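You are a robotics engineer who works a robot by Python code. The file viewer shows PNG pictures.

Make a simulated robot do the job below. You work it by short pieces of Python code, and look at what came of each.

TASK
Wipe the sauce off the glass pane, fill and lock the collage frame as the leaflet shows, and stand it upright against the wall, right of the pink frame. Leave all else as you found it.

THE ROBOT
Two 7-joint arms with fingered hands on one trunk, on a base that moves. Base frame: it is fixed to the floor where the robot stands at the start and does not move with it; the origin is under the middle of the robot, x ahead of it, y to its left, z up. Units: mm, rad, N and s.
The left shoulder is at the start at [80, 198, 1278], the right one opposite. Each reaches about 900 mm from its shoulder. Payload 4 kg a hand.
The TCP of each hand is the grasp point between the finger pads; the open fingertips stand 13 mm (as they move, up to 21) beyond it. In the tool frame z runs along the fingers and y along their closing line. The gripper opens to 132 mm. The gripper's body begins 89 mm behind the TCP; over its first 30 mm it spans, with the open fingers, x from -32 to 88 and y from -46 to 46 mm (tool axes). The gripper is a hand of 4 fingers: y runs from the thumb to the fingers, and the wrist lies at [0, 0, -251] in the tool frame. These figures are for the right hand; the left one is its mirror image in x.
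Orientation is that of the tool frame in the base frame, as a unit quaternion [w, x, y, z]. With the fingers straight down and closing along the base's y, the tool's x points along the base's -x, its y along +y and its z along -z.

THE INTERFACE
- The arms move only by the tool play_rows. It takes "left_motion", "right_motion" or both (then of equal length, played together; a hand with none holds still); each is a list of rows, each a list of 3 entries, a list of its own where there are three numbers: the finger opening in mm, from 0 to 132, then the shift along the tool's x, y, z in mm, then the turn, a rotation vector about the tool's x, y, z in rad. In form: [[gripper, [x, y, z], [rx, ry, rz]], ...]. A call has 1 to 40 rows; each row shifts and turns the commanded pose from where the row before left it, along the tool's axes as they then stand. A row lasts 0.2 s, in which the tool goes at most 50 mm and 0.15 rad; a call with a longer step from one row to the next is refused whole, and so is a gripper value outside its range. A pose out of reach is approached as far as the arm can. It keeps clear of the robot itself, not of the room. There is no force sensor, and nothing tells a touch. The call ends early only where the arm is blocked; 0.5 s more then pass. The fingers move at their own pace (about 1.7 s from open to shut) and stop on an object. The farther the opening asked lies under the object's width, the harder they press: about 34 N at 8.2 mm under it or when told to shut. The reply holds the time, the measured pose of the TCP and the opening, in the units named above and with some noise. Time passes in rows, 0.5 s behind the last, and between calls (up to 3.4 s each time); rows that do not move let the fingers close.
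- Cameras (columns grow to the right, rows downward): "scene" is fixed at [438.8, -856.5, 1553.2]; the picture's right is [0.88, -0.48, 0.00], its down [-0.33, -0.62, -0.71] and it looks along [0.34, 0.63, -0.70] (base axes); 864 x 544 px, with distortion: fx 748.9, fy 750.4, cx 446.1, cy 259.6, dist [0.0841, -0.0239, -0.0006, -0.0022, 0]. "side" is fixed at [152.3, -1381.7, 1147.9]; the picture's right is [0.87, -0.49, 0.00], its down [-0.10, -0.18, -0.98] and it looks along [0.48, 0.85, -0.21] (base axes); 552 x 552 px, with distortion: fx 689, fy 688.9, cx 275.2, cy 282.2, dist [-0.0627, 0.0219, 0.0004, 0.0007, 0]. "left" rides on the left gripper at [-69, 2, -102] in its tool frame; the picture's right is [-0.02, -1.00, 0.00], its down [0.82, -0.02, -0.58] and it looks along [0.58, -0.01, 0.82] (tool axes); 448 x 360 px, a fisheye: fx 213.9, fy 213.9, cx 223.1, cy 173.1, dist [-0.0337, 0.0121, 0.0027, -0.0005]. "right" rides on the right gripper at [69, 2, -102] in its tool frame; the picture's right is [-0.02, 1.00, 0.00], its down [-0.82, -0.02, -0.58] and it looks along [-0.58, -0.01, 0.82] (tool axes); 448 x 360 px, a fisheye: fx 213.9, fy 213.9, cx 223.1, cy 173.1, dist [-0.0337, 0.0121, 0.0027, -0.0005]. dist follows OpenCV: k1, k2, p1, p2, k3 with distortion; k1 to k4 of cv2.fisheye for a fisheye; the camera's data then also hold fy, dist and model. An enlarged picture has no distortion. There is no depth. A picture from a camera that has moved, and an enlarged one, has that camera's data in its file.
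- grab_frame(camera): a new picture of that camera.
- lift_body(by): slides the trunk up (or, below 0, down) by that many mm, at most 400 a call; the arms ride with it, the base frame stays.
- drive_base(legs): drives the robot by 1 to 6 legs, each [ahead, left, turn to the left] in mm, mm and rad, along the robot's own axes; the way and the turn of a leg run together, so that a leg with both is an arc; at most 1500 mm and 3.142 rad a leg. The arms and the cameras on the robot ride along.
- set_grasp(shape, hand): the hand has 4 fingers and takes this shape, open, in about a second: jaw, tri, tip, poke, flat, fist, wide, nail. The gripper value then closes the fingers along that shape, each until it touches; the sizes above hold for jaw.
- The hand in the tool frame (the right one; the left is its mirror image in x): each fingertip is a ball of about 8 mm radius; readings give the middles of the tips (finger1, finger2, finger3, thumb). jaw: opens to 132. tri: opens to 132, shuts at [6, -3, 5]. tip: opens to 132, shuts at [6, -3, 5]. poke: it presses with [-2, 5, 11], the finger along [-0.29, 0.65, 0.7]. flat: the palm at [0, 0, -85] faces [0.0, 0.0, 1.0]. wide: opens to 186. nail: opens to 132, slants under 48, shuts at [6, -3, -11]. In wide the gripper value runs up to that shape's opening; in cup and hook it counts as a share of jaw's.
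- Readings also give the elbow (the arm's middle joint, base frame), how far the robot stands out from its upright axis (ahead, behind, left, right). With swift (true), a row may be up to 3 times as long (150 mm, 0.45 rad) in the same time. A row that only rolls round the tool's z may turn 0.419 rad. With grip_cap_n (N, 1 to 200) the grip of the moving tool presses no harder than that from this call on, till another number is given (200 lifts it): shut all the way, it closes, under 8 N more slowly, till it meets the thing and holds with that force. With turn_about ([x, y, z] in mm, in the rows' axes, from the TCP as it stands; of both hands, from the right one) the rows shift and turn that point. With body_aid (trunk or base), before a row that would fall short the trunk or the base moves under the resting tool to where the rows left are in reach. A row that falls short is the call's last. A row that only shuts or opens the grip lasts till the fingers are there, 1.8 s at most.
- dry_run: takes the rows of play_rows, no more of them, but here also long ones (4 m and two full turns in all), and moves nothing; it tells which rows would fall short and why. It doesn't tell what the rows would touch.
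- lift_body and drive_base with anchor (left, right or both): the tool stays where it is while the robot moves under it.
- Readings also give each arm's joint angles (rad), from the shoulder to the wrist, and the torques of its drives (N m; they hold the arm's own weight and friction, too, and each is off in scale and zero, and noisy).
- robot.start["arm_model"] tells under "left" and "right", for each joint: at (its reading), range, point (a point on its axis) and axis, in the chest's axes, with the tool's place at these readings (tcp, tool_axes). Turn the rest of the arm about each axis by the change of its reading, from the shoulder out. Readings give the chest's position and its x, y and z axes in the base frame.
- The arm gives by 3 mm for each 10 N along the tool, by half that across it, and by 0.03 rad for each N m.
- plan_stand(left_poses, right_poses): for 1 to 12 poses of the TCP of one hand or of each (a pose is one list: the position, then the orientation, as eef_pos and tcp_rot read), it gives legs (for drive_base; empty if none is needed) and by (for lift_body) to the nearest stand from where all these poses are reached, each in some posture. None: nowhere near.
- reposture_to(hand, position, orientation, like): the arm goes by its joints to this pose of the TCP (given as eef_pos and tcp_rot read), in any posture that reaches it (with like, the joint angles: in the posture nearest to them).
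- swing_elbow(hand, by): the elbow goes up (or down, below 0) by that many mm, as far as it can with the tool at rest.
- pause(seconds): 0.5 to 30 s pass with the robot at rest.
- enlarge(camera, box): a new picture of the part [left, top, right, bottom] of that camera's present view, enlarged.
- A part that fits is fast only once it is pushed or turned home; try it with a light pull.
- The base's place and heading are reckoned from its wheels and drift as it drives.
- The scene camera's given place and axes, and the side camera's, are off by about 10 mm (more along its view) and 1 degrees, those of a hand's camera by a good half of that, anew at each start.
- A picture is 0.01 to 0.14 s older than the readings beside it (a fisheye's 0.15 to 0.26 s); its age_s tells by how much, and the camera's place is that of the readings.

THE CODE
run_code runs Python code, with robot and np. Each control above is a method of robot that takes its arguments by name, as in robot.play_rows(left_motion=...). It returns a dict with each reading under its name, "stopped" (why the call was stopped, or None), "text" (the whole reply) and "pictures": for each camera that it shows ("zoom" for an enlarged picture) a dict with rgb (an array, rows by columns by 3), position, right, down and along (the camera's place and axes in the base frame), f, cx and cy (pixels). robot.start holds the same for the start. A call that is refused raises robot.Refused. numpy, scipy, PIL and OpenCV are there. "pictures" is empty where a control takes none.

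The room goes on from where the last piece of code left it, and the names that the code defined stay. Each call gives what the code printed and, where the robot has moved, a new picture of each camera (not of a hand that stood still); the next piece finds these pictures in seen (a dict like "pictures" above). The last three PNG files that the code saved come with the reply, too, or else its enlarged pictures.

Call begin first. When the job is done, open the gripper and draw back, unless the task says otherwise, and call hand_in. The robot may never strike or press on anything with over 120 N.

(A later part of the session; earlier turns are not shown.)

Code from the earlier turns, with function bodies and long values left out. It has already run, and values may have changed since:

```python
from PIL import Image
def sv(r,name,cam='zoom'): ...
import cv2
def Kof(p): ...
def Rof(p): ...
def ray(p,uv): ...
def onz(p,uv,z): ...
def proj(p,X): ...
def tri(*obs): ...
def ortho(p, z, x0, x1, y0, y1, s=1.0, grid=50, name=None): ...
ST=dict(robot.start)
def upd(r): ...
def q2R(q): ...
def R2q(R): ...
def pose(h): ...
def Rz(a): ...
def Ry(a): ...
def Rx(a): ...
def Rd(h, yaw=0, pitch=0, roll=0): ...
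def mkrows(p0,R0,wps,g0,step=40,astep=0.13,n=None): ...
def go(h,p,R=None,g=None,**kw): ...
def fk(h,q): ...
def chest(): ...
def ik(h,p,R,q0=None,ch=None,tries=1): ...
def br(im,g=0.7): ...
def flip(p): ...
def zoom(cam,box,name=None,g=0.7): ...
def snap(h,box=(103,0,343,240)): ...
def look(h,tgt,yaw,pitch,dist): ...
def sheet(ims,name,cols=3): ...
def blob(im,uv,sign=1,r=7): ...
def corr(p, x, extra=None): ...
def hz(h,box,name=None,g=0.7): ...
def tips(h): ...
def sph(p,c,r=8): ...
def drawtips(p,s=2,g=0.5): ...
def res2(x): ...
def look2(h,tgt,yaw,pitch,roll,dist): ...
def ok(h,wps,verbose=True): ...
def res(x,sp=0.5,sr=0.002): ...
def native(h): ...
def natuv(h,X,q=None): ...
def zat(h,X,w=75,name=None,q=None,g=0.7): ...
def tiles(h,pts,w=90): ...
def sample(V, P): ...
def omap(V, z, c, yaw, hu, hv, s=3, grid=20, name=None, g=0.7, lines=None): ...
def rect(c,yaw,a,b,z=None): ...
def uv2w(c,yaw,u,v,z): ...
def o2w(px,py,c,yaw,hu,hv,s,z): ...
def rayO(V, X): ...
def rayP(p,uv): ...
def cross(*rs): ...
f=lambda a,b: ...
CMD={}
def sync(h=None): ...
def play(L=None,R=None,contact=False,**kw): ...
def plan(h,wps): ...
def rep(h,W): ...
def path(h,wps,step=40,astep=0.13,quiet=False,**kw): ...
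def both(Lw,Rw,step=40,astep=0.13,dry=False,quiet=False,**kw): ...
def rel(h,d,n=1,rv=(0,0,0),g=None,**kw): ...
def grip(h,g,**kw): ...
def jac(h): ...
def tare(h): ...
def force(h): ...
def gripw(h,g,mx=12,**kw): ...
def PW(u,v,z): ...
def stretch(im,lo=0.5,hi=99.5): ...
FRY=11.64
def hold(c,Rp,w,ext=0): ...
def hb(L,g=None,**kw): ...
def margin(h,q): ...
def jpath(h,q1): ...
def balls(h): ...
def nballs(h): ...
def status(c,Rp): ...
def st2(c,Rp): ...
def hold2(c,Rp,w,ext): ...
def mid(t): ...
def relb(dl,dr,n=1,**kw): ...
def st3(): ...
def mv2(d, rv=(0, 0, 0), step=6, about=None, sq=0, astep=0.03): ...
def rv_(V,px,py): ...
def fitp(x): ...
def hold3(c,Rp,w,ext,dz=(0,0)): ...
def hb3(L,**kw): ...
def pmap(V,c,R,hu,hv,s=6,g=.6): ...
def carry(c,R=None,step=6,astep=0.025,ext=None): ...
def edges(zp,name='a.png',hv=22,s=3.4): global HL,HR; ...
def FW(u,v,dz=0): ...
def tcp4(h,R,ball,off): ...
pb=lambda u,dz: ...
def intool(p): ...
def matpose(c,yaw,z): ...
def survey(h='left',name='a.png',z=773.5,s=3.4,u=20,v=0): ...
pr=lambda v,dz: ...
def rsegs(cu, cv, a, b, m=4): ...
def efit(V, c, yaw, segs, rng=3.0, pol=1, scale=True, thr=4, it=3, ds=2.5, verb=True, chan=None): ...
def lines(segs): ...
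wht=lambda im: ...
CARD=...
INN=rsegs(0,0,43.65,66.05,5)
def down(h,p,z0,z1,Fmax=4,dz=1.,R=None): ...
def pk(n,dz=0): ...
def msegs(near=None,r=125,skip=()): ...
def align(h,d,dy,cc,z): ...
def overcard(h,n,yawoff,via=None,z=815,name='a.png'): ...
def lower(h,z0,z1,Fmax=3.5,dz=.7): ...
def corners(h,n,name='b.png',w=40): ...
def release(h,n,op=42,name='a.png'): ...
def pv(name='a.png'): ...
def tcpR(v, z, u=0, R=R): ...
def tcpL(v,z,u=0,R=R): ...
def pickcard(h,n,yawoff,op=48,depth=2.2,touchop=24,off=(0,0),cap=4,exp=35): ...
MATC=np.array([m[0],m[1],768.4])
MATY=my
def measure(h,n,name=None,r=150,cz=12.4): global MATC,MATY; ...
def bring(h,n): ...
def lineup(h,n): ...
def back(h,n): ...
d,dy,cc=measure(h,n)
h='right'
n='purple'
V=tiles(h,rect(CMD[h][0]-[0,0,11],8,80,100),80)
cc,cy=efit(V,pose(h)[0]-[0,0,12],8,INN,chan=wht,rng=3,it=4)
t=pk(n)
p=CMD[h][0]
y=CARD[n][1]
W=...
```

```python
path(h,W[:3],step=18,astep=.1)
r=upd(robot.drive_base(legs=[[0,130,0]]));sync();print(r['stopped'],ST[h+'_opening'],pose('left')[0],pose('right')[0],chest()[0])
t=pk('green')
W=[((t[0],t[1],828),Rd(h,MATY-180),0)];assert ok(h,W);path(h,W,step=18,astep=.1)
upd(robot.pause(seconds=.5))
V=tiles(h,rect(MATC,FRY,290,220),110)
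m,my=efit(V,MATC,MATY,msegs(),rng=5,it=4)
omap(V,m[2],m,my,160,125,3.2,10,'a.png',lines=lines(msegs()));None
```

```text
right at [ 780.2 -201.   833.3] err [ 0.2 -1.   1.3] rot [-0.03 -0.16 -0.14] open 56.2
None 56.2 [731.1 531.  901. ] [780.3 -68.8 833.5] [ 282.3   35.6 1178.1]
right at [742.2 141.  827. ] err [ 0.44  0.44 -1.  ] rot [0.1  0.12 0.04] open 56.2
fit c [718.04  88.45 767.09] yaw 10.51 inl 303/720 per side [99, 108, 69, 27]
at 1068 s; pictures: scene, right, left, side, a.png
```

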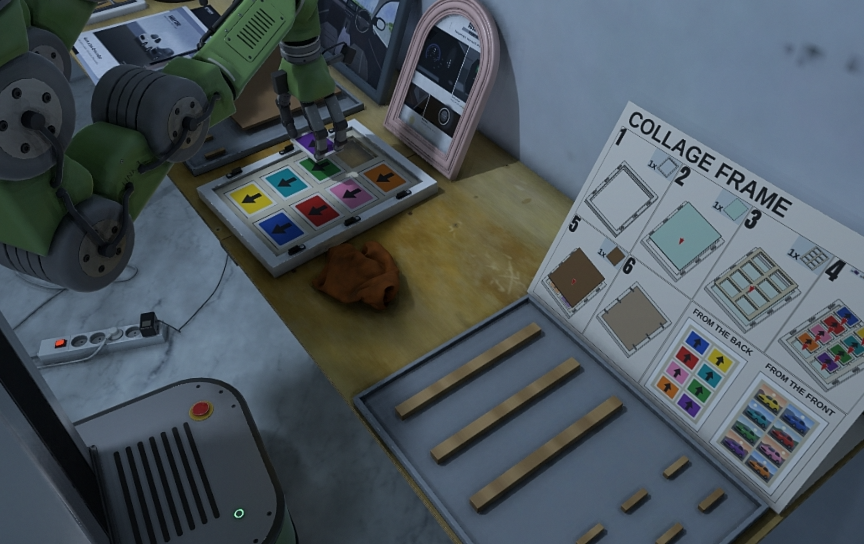

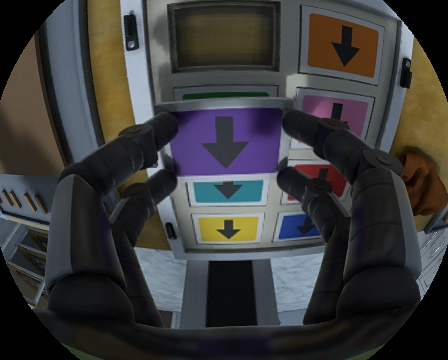

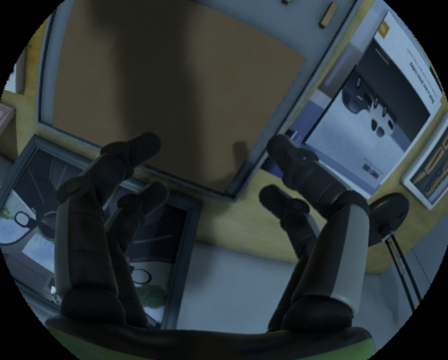

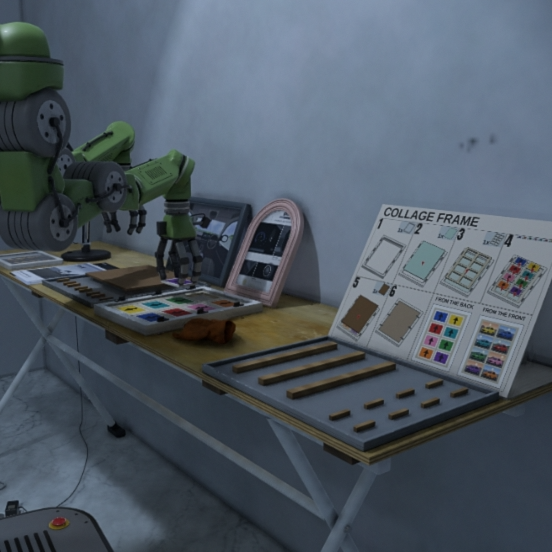

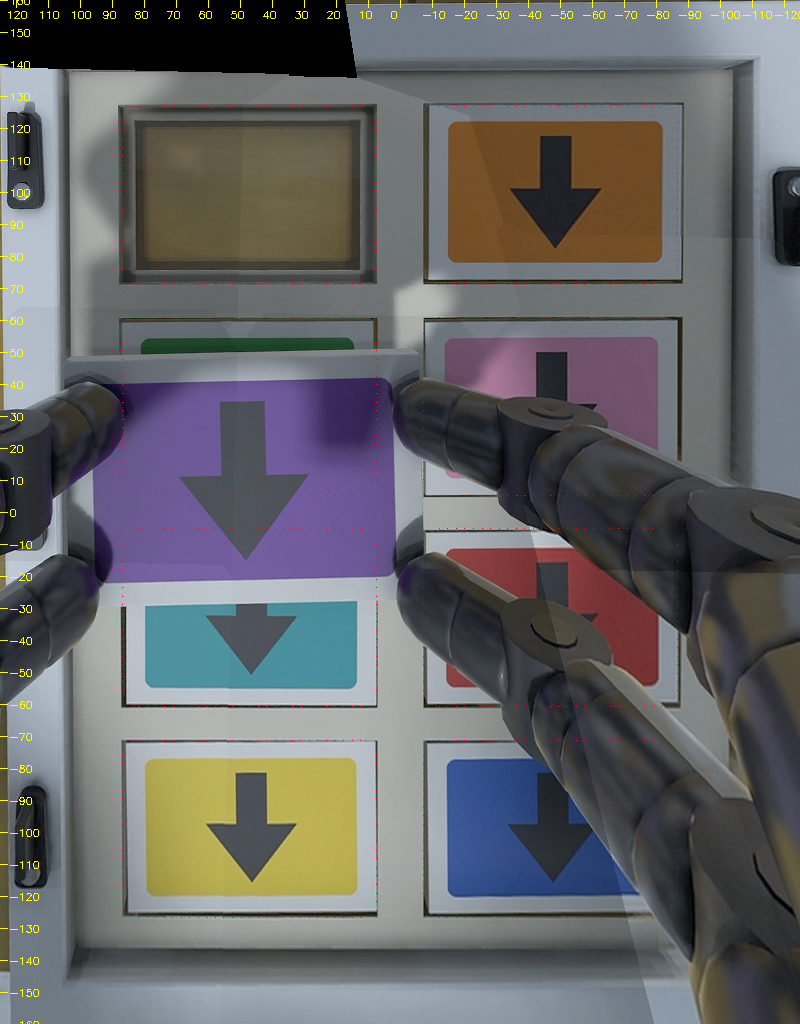

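```python
MATC=np.array([m[0],m[1],768.4]);MATY=my
t=pk(n)
W=[((t[0],t[1],822),Rd(h,MATY-180),0),((t[0],t[1],805),None,0)];assert ok(h,W+[((t[0],t[1],778),None,0)]);path(h,W,step=10,astep=.1)
print(ST['right_joint angles'])
Image.fromarray(np.hstack([cv2.resize(br(zoom('scene',(290,0,490,200))['rgb'],.7),(544,544)),cv2.resize(br(zoom('side',(140,160,300,320))['rgb'],.7),(544,544))])).save('b.png')
```

```text
right at [805.7 151.5 804.6] err [-1.11 -1.22 -0.4 ] rot [-0.23 -0.02 -0.18] open 56.2
[-0.616, 0.433, 1.157, 0.075, 0.682, -2.046, 2.69]
at 1072 s; pictures: scene, right, side, b.png
```

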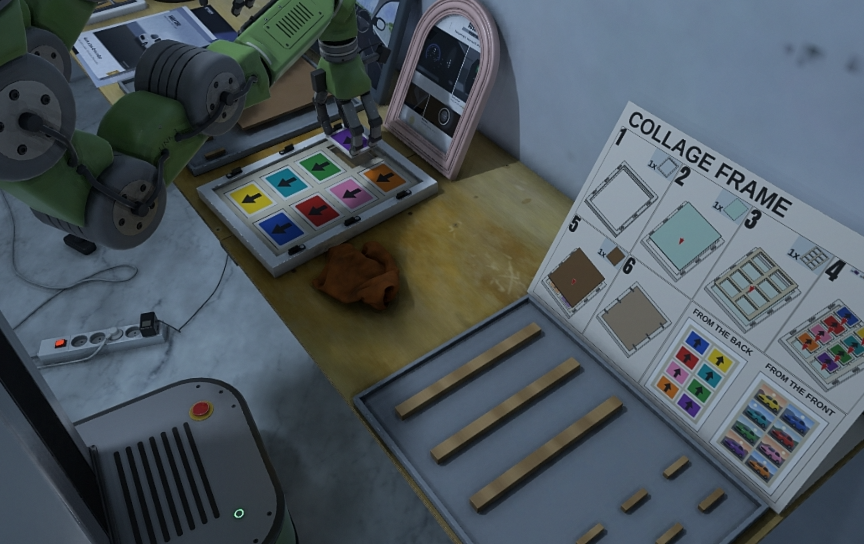

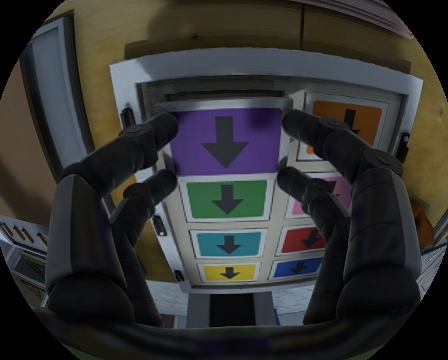

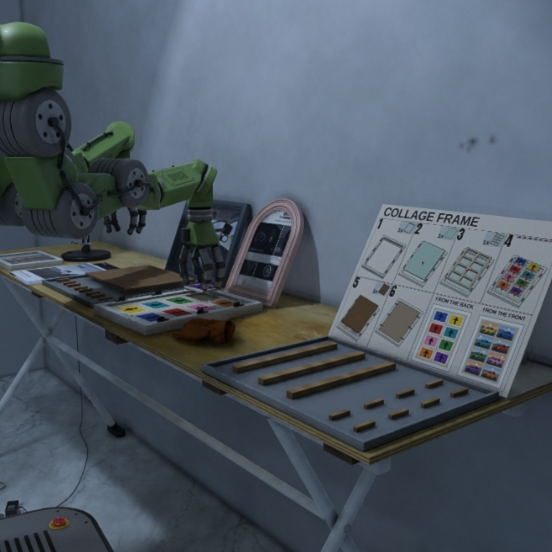

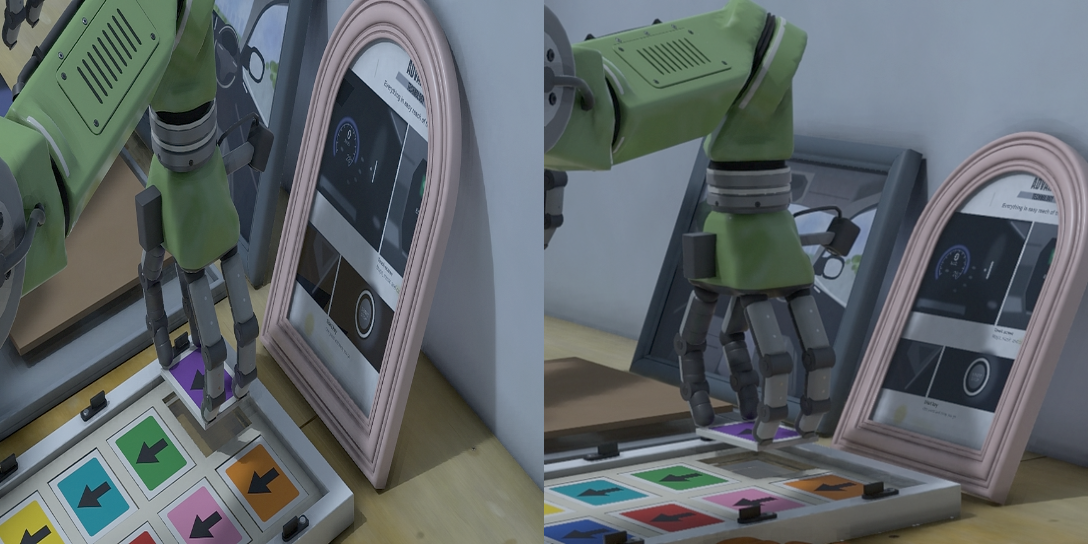

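```python
go(h,(t[0],t[1],794),step=5)
d,dy,cc=lineup(h,n)
align(h,d*.7+Rz(MATY)@[-.3,0,0],dy*.6,cc,787.5)
lower(h,787,778)
d,dy,cc=measure(h,n);corners(h,n)
```

```text
right at [807.2 151.3 794.4] err [ 0.39 -1.42  0.4 ] rot [-0.14 -0.13 -0.12] open 56.2
fit c [718.57  88.25 769.82] yaw 10.66 inl 224/378 per side [92, 29, 76, 27]
fit c [807.84 153.44 783.23] yaw 11.19 inl 64/70 per side [22, 22, 9, 11]
pocket-card [ -0.79  -0.55 -13.41] dyaw -0.53
fit c [718.13  89.47 769.37] yaw 10.58 inl 218/378 per side [86, 32, 73, 27]
fit c [806.79 154.23 780.15] yaw 10.59 inl 65/70 per side [22, 22, 9, 12]
pocket-card [ -0.03  -0.39 -10.79] dyaw -0.02
fit c [718.3   89.   770.14] yaw 10.81 inl 228/378 per side [81, 37, 76, 34]
fit c [806.96 153.28 780.17] yaw 10.86 inl 65/70 per side [22, 22, 9, 12]
pocket-card [ -0.13   0.48 -10.04] dyaw -0.06
56.2 [-1.06 -0.98 10.23]
[(786.3, 0.0), (785.6, -0.4), (784.9, -0.3), (784.2, -0.0), (783.5, -0.2), (782.8, -0.4), (782.1, -0.2), (781.4, 0.4), (780.7, 0.1), (780.0, 2.7), (779.3, 4.5)] contact 780.7
fit c [718.78  89.81 768.06] yaw 10.64 inl 227/378 per side [84, 30, 77, 36]
fit c [807.45 154.33 768.7 ] yaw 10.72 inl 65/70 per side [22, 22, 9, 12]
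pocket-card [-0.06 -0.03 -0.65] dyaw -0.07
at 1088 s; pictures: scene, right, side, a.png, b.png
```

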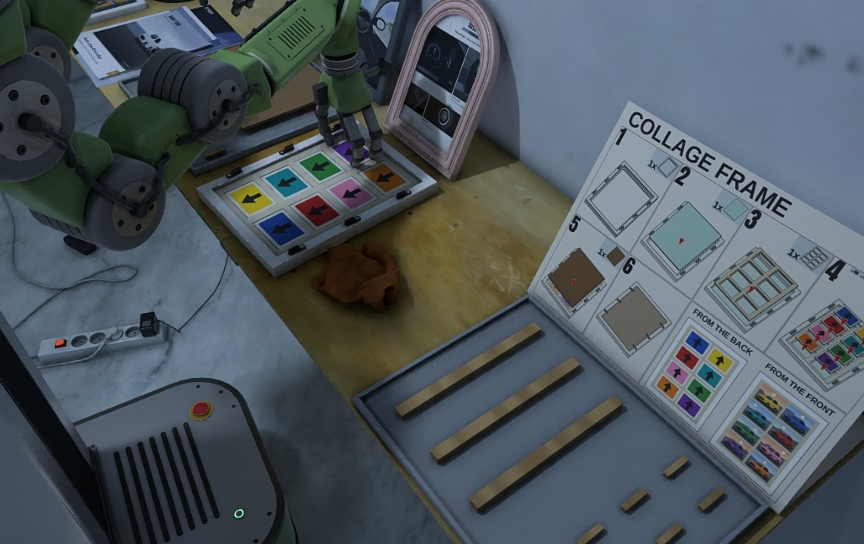

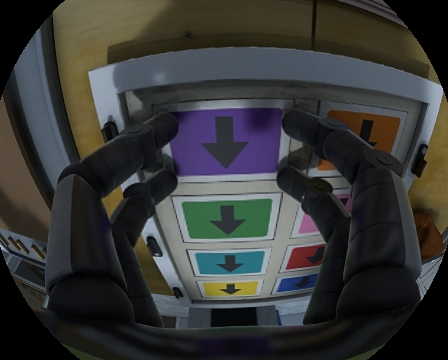

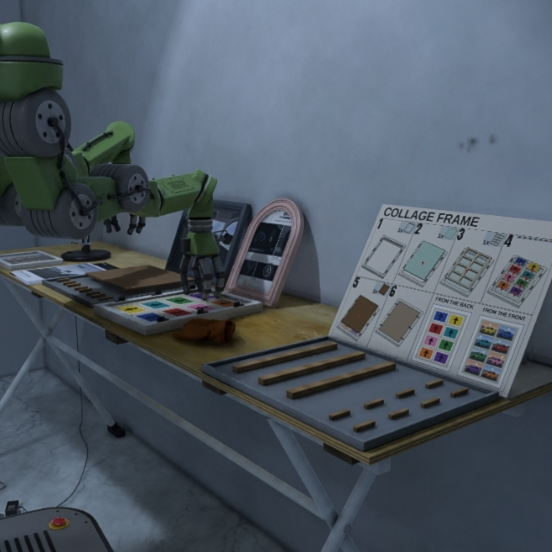

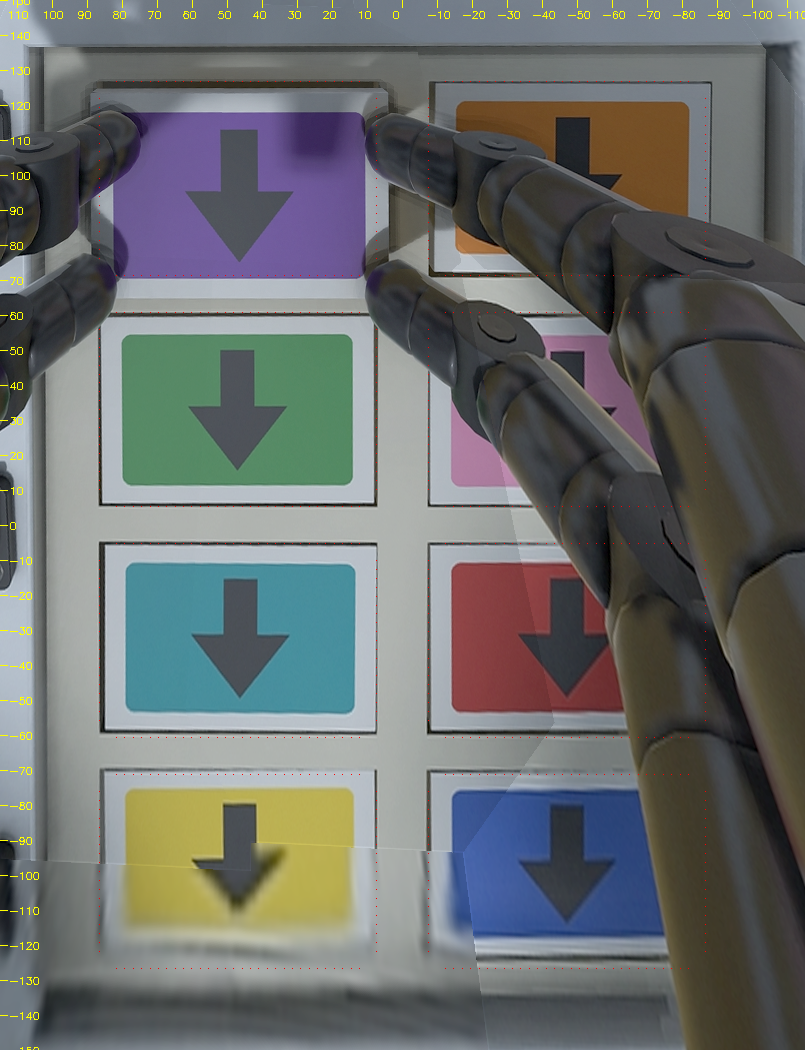

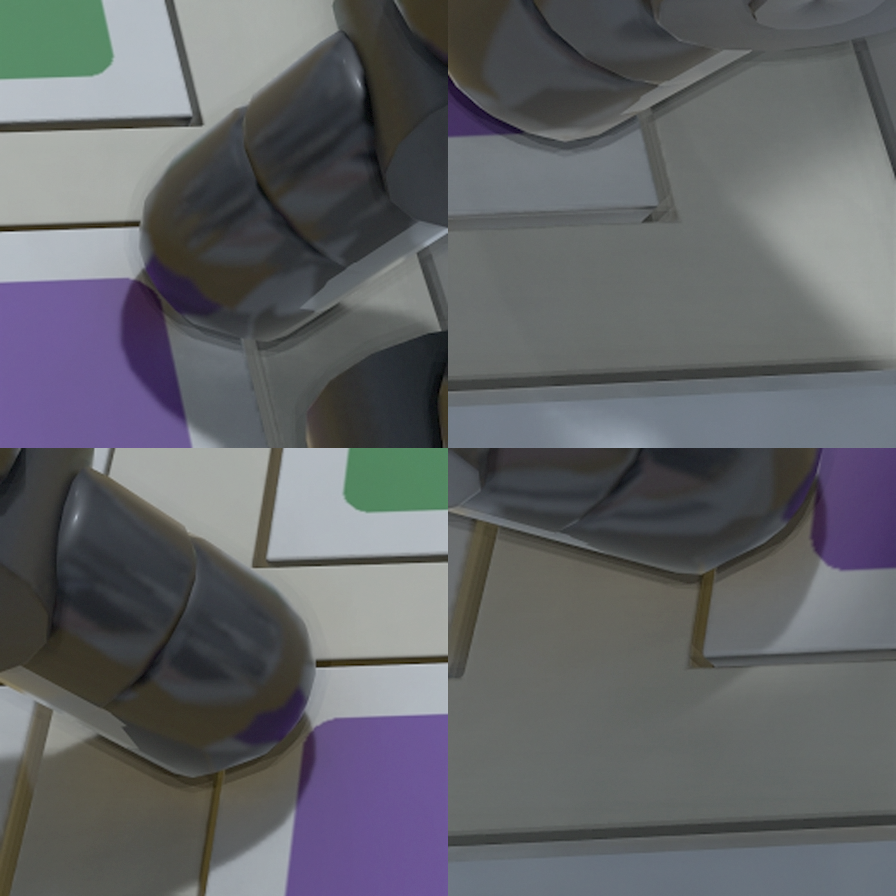

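```python
rel(h,[0,0,.7],contact=True,quiet=True)
V=release('right','purple',op=66,name='b.png')
W=[(FW(20,0,90),Rd(h,FRY-150),100),(FW(20,-20,100),Rd(h,FRY-90),100),(FW(30,-10,100),Rd(h,FRY-30),120),(FW(40,0,100),Rd(h,FRY,-12),132)]
assert ok(h,W);path(h,W)
r=upd(robot.lift_body(by=80));sync();print(chest()[0],ST['right_joint angles'])
go(h,FW(30,0,120),Rd(h,FRY,-12));upd(robot.pause(seconds=.5))
V=tiles(h,rect(MATC,FRY,335,265),100)
m,my=efit(V,MATC,MATY,msegs(),rng=4,it=4)
omap(V,m[2],m,my,165,130,3.2,10,'a.png');None
```

```text
right grip [65.9, 66.2, 66.0] t 1092.4
right grip [87.8, 87.8] t 1095.7
right at [757.1  97.4 874.4] err [-0.79  1.09  0.9 ] rot [ 0.33 -0.19  0.11] open 131.9
[ 281.9   35.2 1262.4] [-0.539, 0.316, 1.316, 0.225, 1.337, -2.819, 0.051]
right at [748.   94.8 893.7] err [-0.1   0.51  0.2 ] rot [0.07 0.13 0.13] open 131.9
fit c [719.99  90.91 769.34] yaw 10.66 inl 572/720 per side [181, 177, 121, 93]
at 1105 s; pictures: scene, right, left, side, b.png, a.png
```

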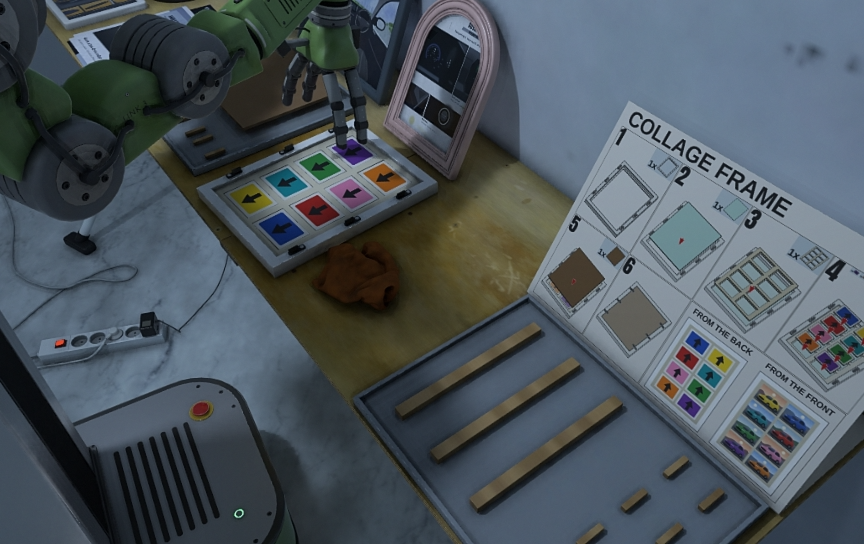

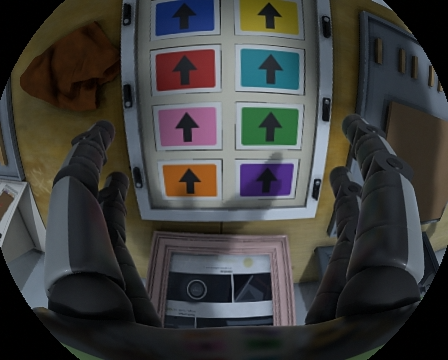

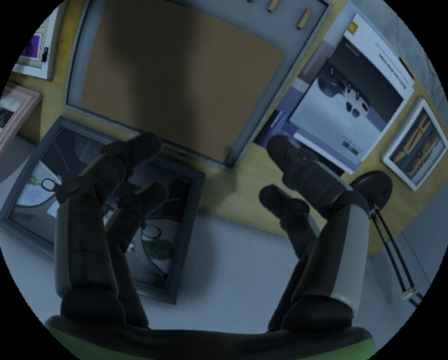

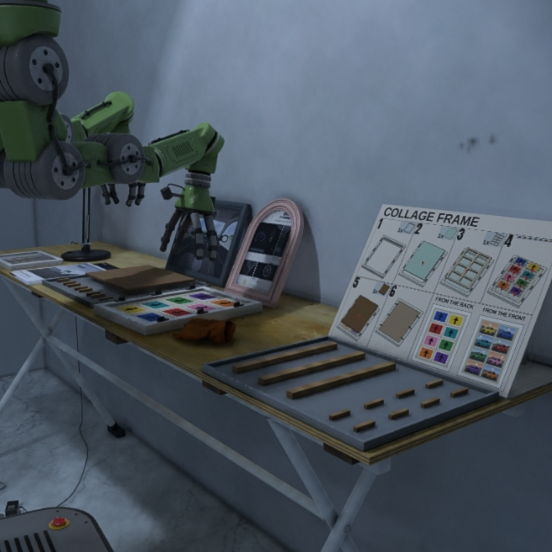

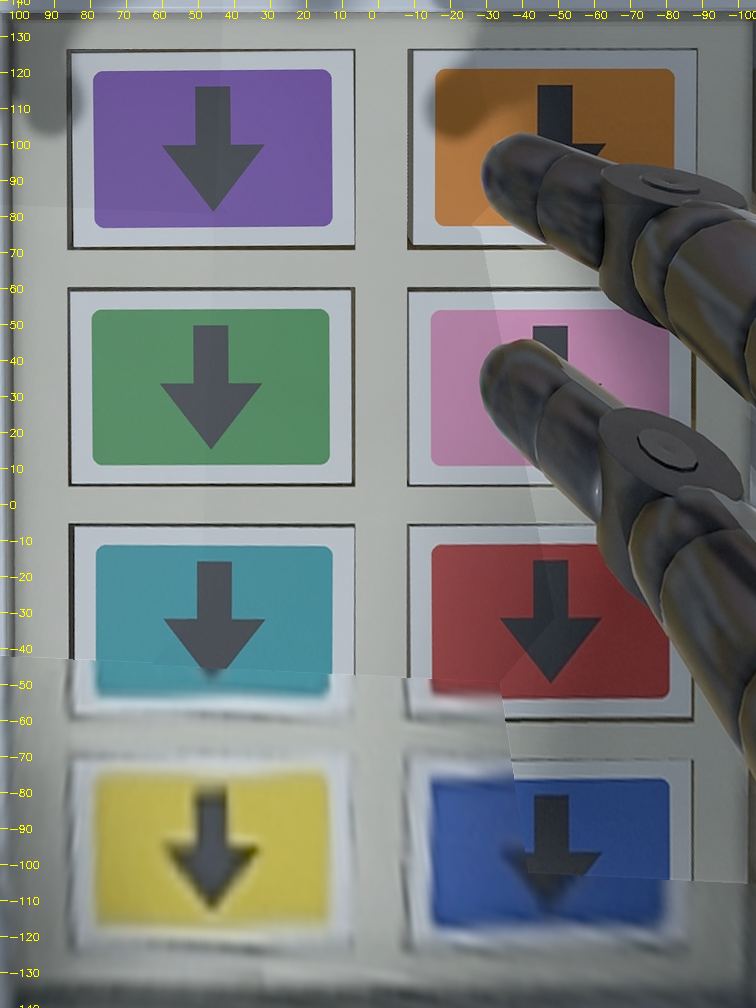

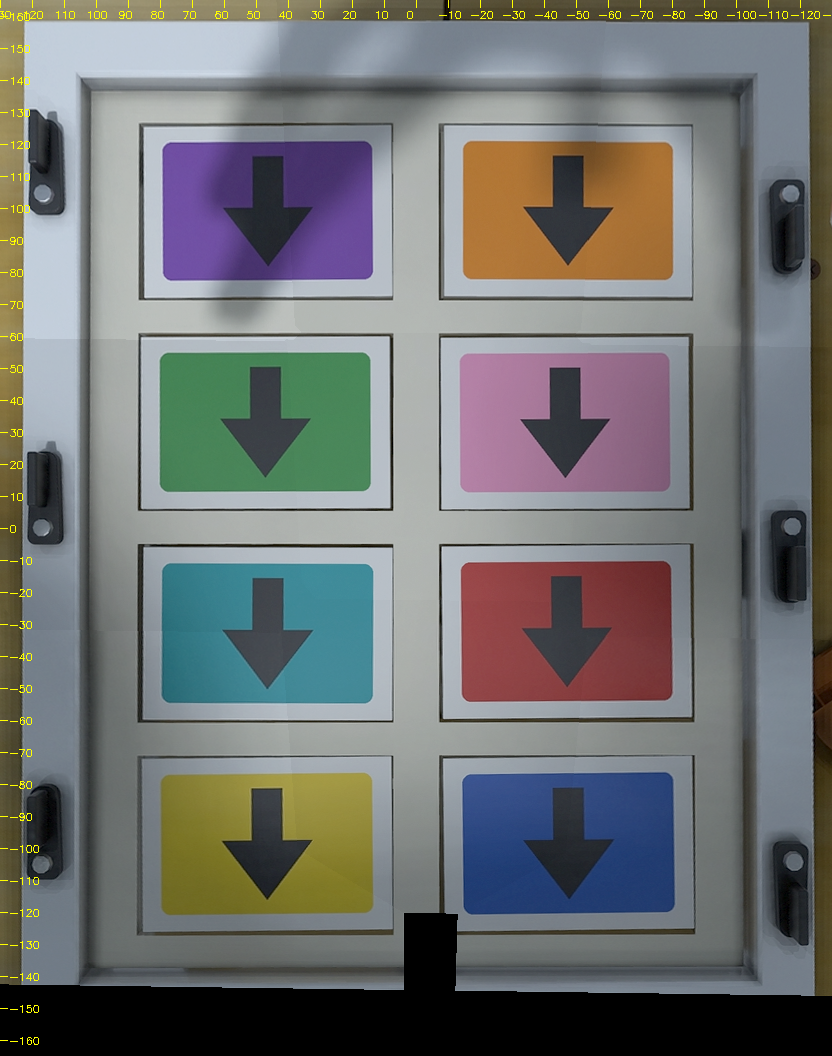

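```python
S=robot.grab_frame(camera='scene')['pictures']['scene']
print(S.keys())
for uv in [(40,350),(40,340),(165,335),(150,320),(230,258),(200,305),(135,270),(90,290),(0,310),(0,365),(80,243),(15,260)]:
    print(uv,onz(S,uv,0) if True else '')
```

```text
dict_keys(['position', 'right', 'down', 'along', 'f', 'cx', 'cy', 'fy', 'dist', 'model', 'age_s', 'rgb'])
(40, 350) [115.81 739.91   0.  ]
(40, 340) [120.48 775.09   0.  ]
(165, 335) [402.96 637.85   0.  ]
(150, 320) [380.97 709.67   0.  ]
(230, 258) [638.47 841.79   0.  ]
(200, 305) [511.76 699.81   0.  ]
(135, 270) [388.   921.61   0.  ]
(90, 290) [263.61 900.07   0.  ]
(0, 310) [ 44.59 935.92   0.  ]
(0, 365) [ 24.19 736.16   0.  ]
(80, 243) [ 273.81 1111.76    0.  ]
(15, 260) [ 102.59 1122.96    0.  ]
at 1105 s; pictures: none, as the robot has not moved
```

```python
FRY=my+.1;FRC=np.array([m[0],m[1],773.5]);RF=Rz(FRY);MATC=np.array([m[0],m[1],768.4]);MATY=my
Image.fromarray(br(zoom('side',(60,225,200,325))['rgb'],.6)).save('b.png')
print([ (k,ST[k]) for k in ST if k.startswith('base') or 'stand' in k or 'chest' in k][:6])
Wl=[((800,400,930),Rd('left',60),88)];Wr=[((800,-60,930),Rd('right',-50),88)]
assert ok('left',Wl) and ok('right',Wr)
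both(Wl,Wr)
print(ST['left_joint angles'],ST['right_joint angles'])
```

```text
[('stands out', [572.0, 275.0, 571.0, 289.0]), ('chest position', [281.9, 35.3, 1262.3]), ('chest axes', [[1.0, 0.0, -0.0024], [0.0, 1.0, -0.0016], [0.0024, 0.0016, 1.0]])]
left at [800.  398.6 931.1] err [ 0.  -1.4  1.1] rot [-0.16  0.04 -0.25] open 84.6
right at [799.5 -61.4 932.3] err [-0.5 -1.4  2.3] rot [-0.1   0.05 -0.16] open 87.2
[0.365, 0.017, 1.63, 0.25, 0.935, -2.431, 0.042] [-0.23, -0.098, 1.688, 0.337, 0.979, -2.492, 0.511]
at 1108 s; pictures: scene, right, left, side, b.png
```

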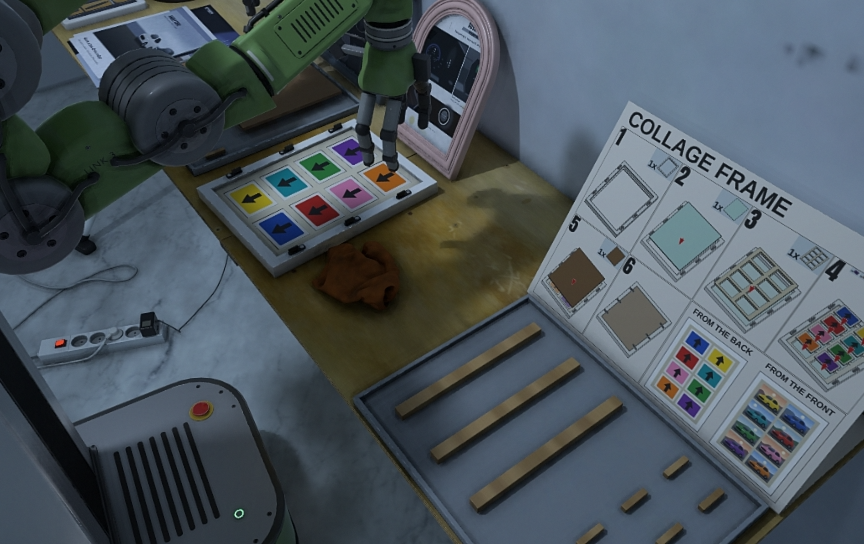

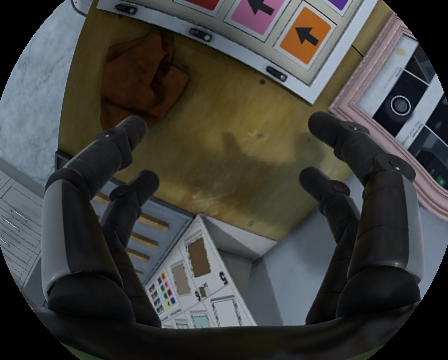

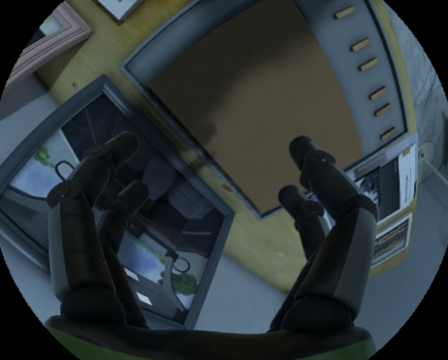

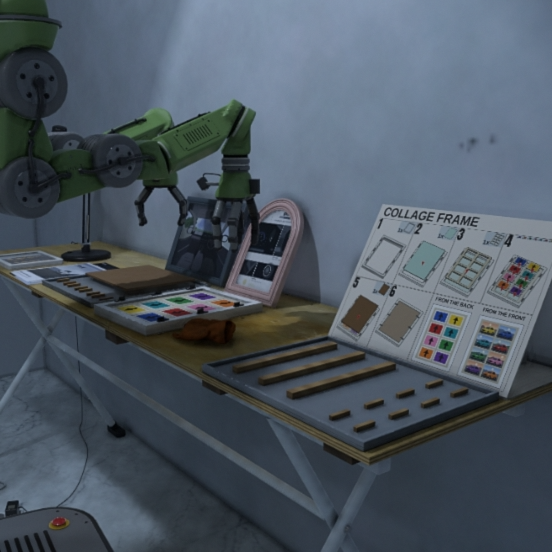

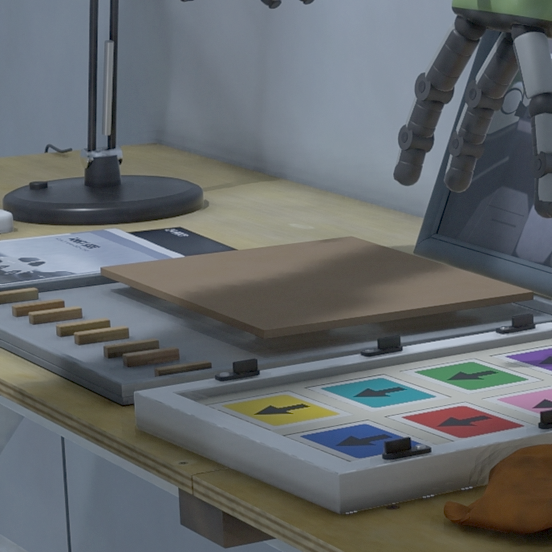

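```python
Sd=robot.grab_frame(camera='side')['pictures']['side']
print('lamp base',onz(Sd,(86,256),757))
for z in (1000,1050,1100): print('head',onz(Sd,(57,145),z))
Wl=[((765,240,930),Rd('left',80),88)];Wr=[((790,-90,930),Rd('right',-90),88)]
assert ok('left',Wl) and ok('right',Wr)
both(Wl,Wr);print(ST['stands out'],ST['left_elbow'])
```

```text
lamp base [705.51 922.39 757.  ]
head [ 3474.73 14613.34  1000.  ]
head [2351.53 9205.96 1050.  ]
head [1228.33 3798.57 1100.  ]
left at [765.8 239.4 930.6] err [ 0.8 -0.6  0.6] rot [-0.09 -0.07  0.02] open 84.6
right at [790.1 -90.3 930.5] err [ 0.1 -0.3  0.5] rot [-0.16  0.32 -0.08] open 87.2
[584.0, 275.0, 275.0, 276.0] [470.1, 235.1, 1080.3]
at 1110 s; pictures: scene, right, left, side
```

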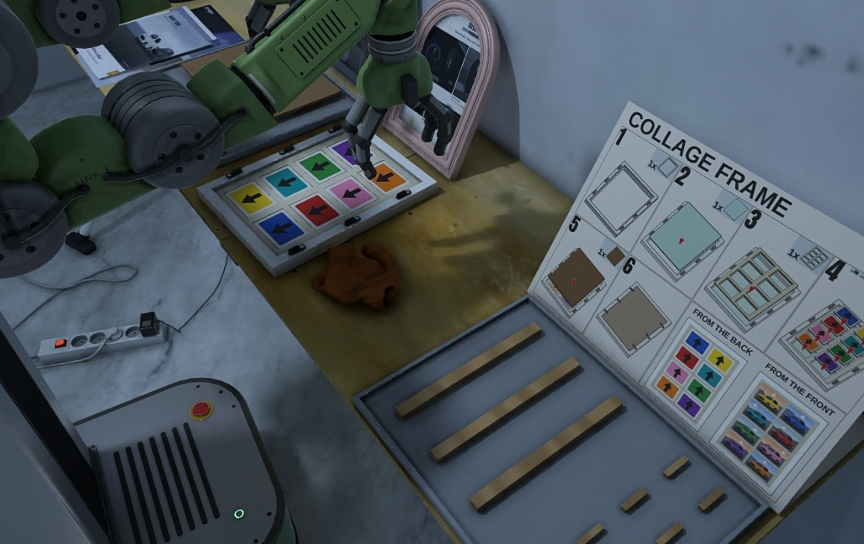

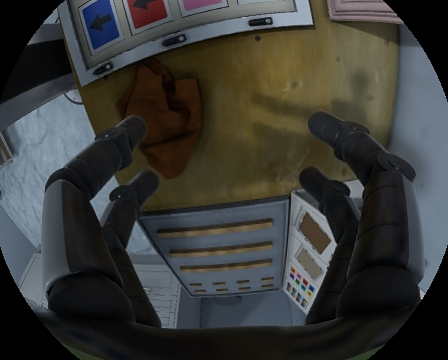

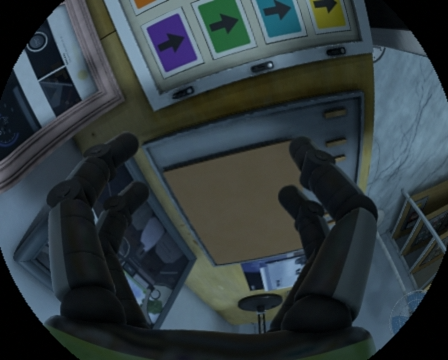

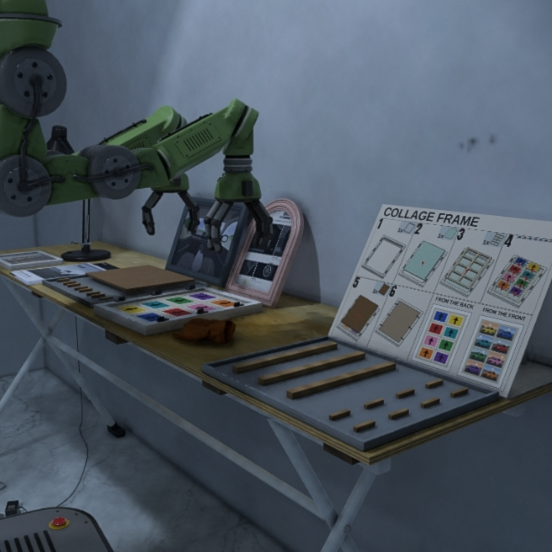

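```python
r=upd(robot.drive_base(legs=[[-112,0,0],[0,295,0],[0,0,0.262]]));sync();print(r['stopped'],pose('left')[0],pose('right')[0],chest()[0],chest()[1][:,0])
```

```text
None [580.8 656.7 930.3] [690.2 345.9 930.5] [ 168.4  332.9 1241.4] [ 0.97  0.26 -0.  ]
at 1114 s; pictures: scene, right, left, side
```

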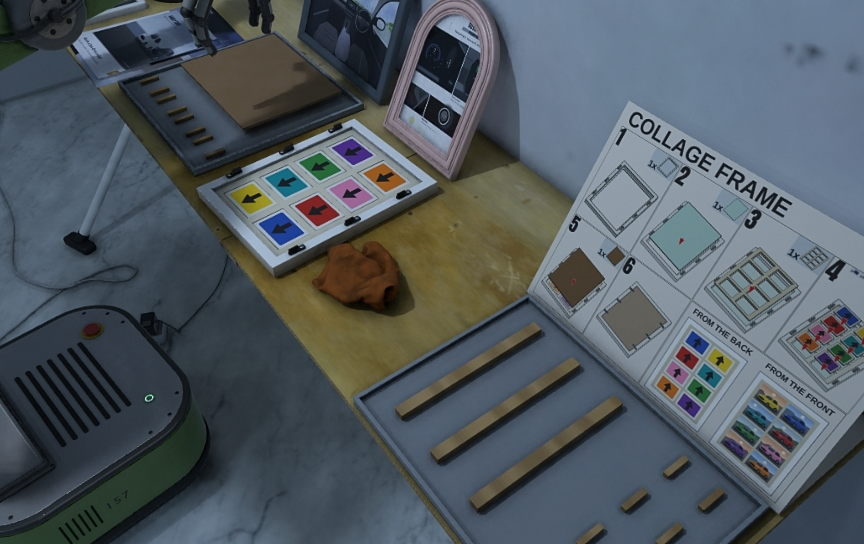

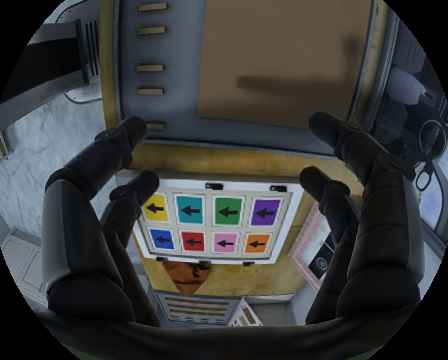

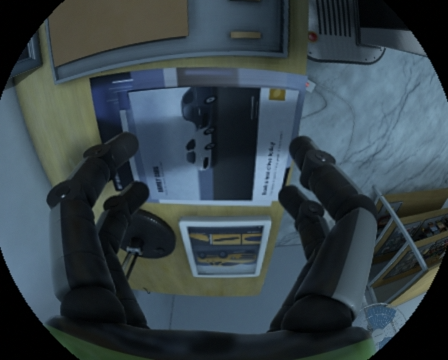

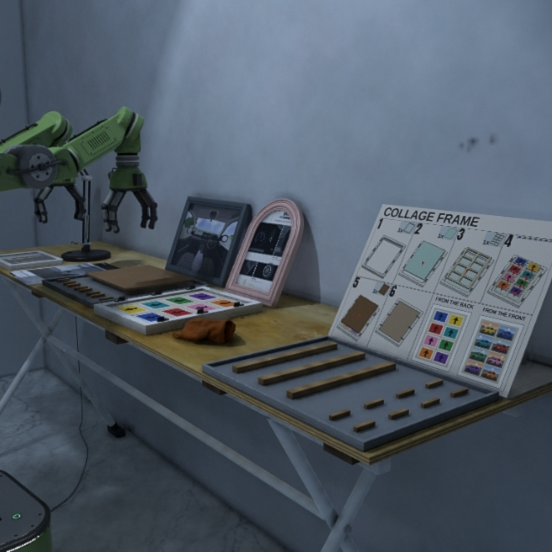

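```python
PAIR=-1;TILT=-4
def hold(c,Rp,w,ext=0):
    o={}
    for h,s in(('left',1),('right',-1)):
        R=Rp@Rd(h,90*s,-TILT);ball=np.array(c,float)+Rp@[0,s*(w/2+8+ext),0]
        o[h]=(ball-R@[18*s*PAIR,0,5],R)
    return o
def nballs(h):
    p,R=pose(h);s=1 if h=='left' else -1;return p+R@[18*s*PAIR,0,5]
UO={'left':0,'right':0};OP={'left':88.,'right':88.}
BC=np.array([742,450,775.5]);BY=8.1
L=[hold3(BC+Rz(BY)@[-25,0,110],Rz(BY),274,-10)]
print(hb3(L,dry=True))
hb3(L);upd(robot.pause(seconds=.5))
print(ST['left_joint angles'],ST['right_joint angles'])
VV={h:tiles(h,rect(BC+Rz(BY)@[0,s*110,0],BY,280,150),110) for h,s in(('left',1),('right',-1))}
ims=[omap(VV[h],775.5,BC,BY,150,180,2.2,20,lines=[[(102,137),(102,-137),(-102,-137),(-102,137),(102,137)]]) for h in VV]
Image.fromarray(np.hstack(ims)).save('a.png')
```

```text
4 ['every row is in reach']
True
left at [697.5 599.2 889.2] err [ 1.75  1.64 -2.54] rot [-0.02 -0.04 -0.15] open 84.6
right at [739.6 298.  891.5] err [ 0.85  2.61 -0.24] rot [-0.21 -0.21  0.18] open 87.2
[-0.188, 0.195, 1.187, 0.501, 0.848, -2.41, 0.962] [-0.068, -0.037, 1.381, 0.583, 0.916, -2.513, 1.154]
at 1117 s; pictures: scene, right, left, side, a.png
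```

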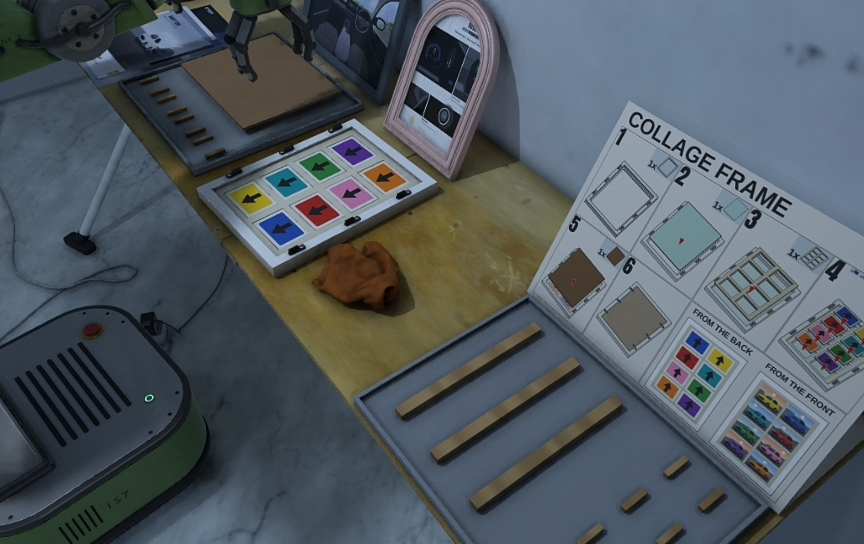

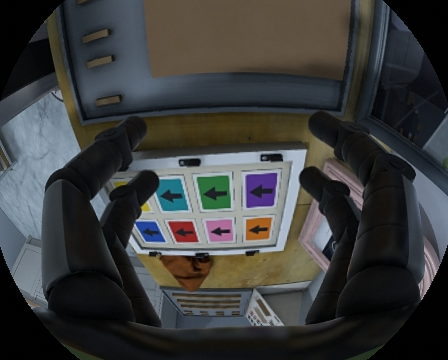

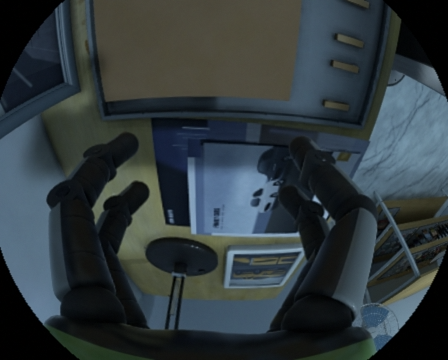

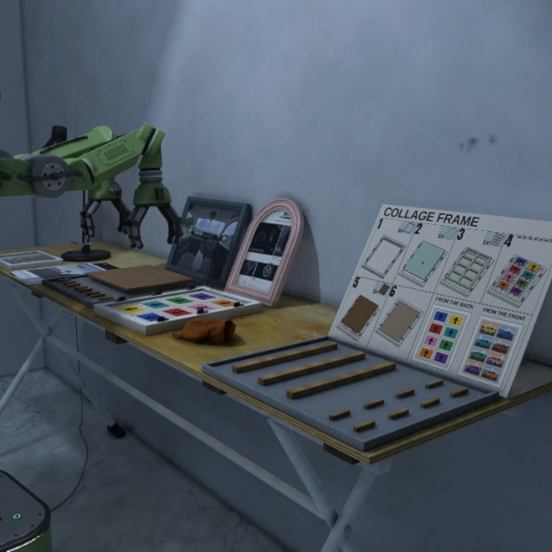

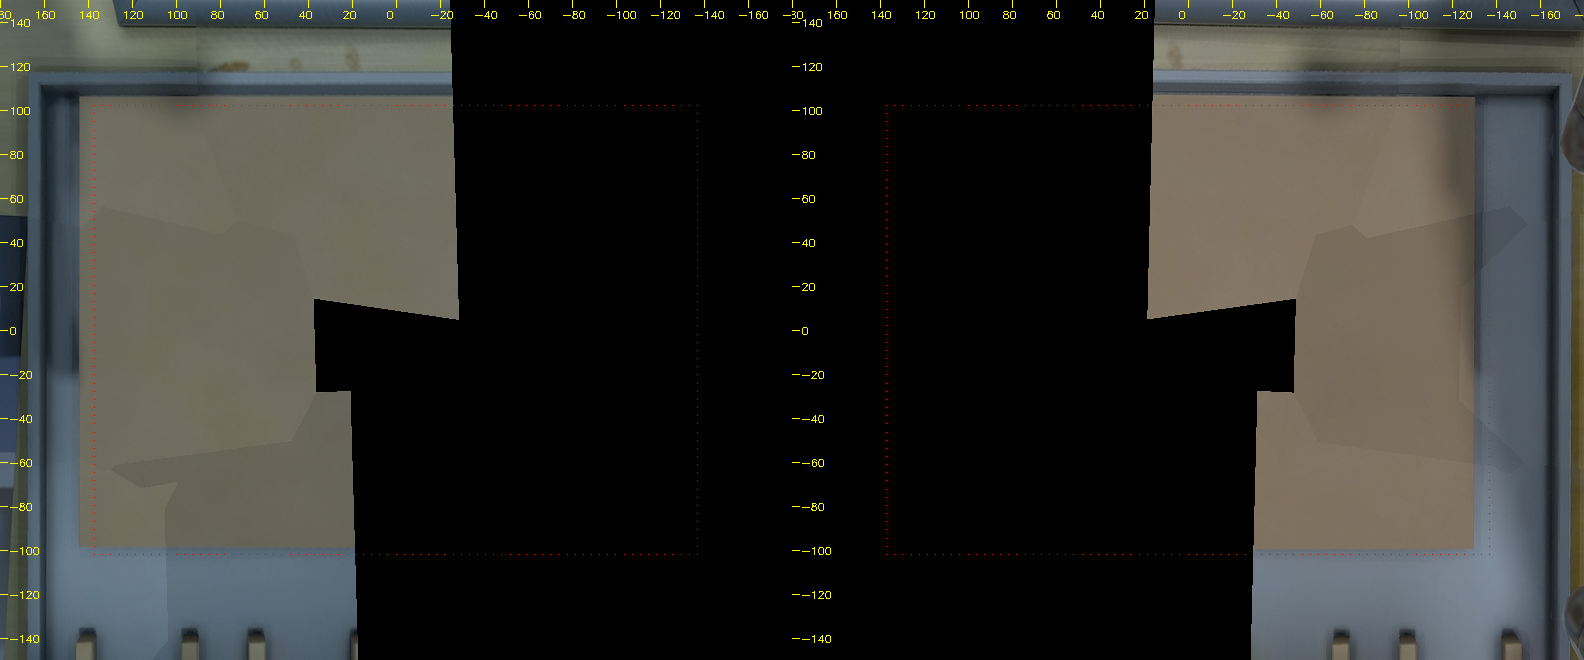

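```python
brn=lambda im: 128+3*(im[...,2]-im[...,0])
def bfit(c,yaw,w,l,hands=('left','right'),rng=4,name=None,z=None):
    # plate w across the hands, l along the held edges; each camera fits its own end
    out={};ims=[]
    for h in hands:
        s=1 if h=='left' else -1
        V=tiles(h,rect(np.array(c)+Rz(yaw)@[0,s*(w/2-25),0],yaw,l+30,90),110)
        S=[((-l/2+5,s*w/2),(l/2-5,s*w/2),(0,s)),((l/2,s*(w/2-5)),(l/2,s*(w/2-60)),(1,0)),((-l/2,s*(w/2-5)),(-l/2,s*(w/2-60)),(-1,0))]
        out[h]=efit(V,c,yaw,S,rng=rng,chan=brn,scale=False,it=4)
        if name: ims.append(omap(V,c[2],out[h][0],out[h][1],l/2+30,w/2+35,2.2,20,lines=[[(l/2,w/2),(l/2,-w/2),(-l/2,-w/2),(-l/2,w/2),(l/2,w/2)]]))
    if name: Image.fromarray(np.hstack(ims)).save(name)
    return out
o=bfit(BC+Rz(BY)@[4,7,0],BY,274,204)
BC=(o['left'][0]+o['right'][0])/2;BY=(o['left'][1]+o['right'][1])/2;print(BC,BY)
def seq(c0,y0,c1,y1,w,ext,n=10,dz=0): return [hold3(c0+(c1-c0)*t+[0,0,dz],Rz(y0+(y1-y0)*t),w,ext) for t in np.linspace(0,1,n+1)]
B1=BC+Rz(BY)@[-45,0,0]
L=seq(BC,BY,BC+Rz(BY)@[-35,0,0],BY+8,274,0,2,50)+seq(BC+Rz(BY)@[-35,0,0],BY+8,B1,BY+50,274,0,8,50)
print(hb3(L,dry=True))
r=hb3(L,step=20,astep=.06);print(r['stopped'],ST['left_joint angles'],ST['right_joint angles'],ST['left_elbow'],ST['right_elbow'])
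```

```text
fit c [744.5  457.43 775.5 ] yaw 8.04 inl 81/121 per side [0, 4, 77, 0]
fit c [744.7  457.29 775.5 ] yaw 7.93 inl 77/121 per side [0, 0, 0, 77]
[744.6  457.36 775.5 ] 7.983772722018834
13 ['every row is in reach']
True
left at [561.  538.6 833.4] err [-1.16  1.28  1.66] rot [-0.09 -0.04 -0.17] open 84.6
right at [837.9 364.4 832. ] err [-0.01 -0.51  0.26] rot [ 0.09  0.04 -0.03] open 87.2
None [-0.305, -0.567, 1.681, 0.658, 0.81, -2.306, 1.887] [-0.115, 0.562, 0.639, 0.527, 0.649, -2.075, 0.061] [267.8, 537.8, 1058.8] [536.3, 259.3, 1071.1]
at 1123 s; pictures: scene, right, left, side, 2505_zoom.png, 2506_zoom.png, 2507_zoom.png
```

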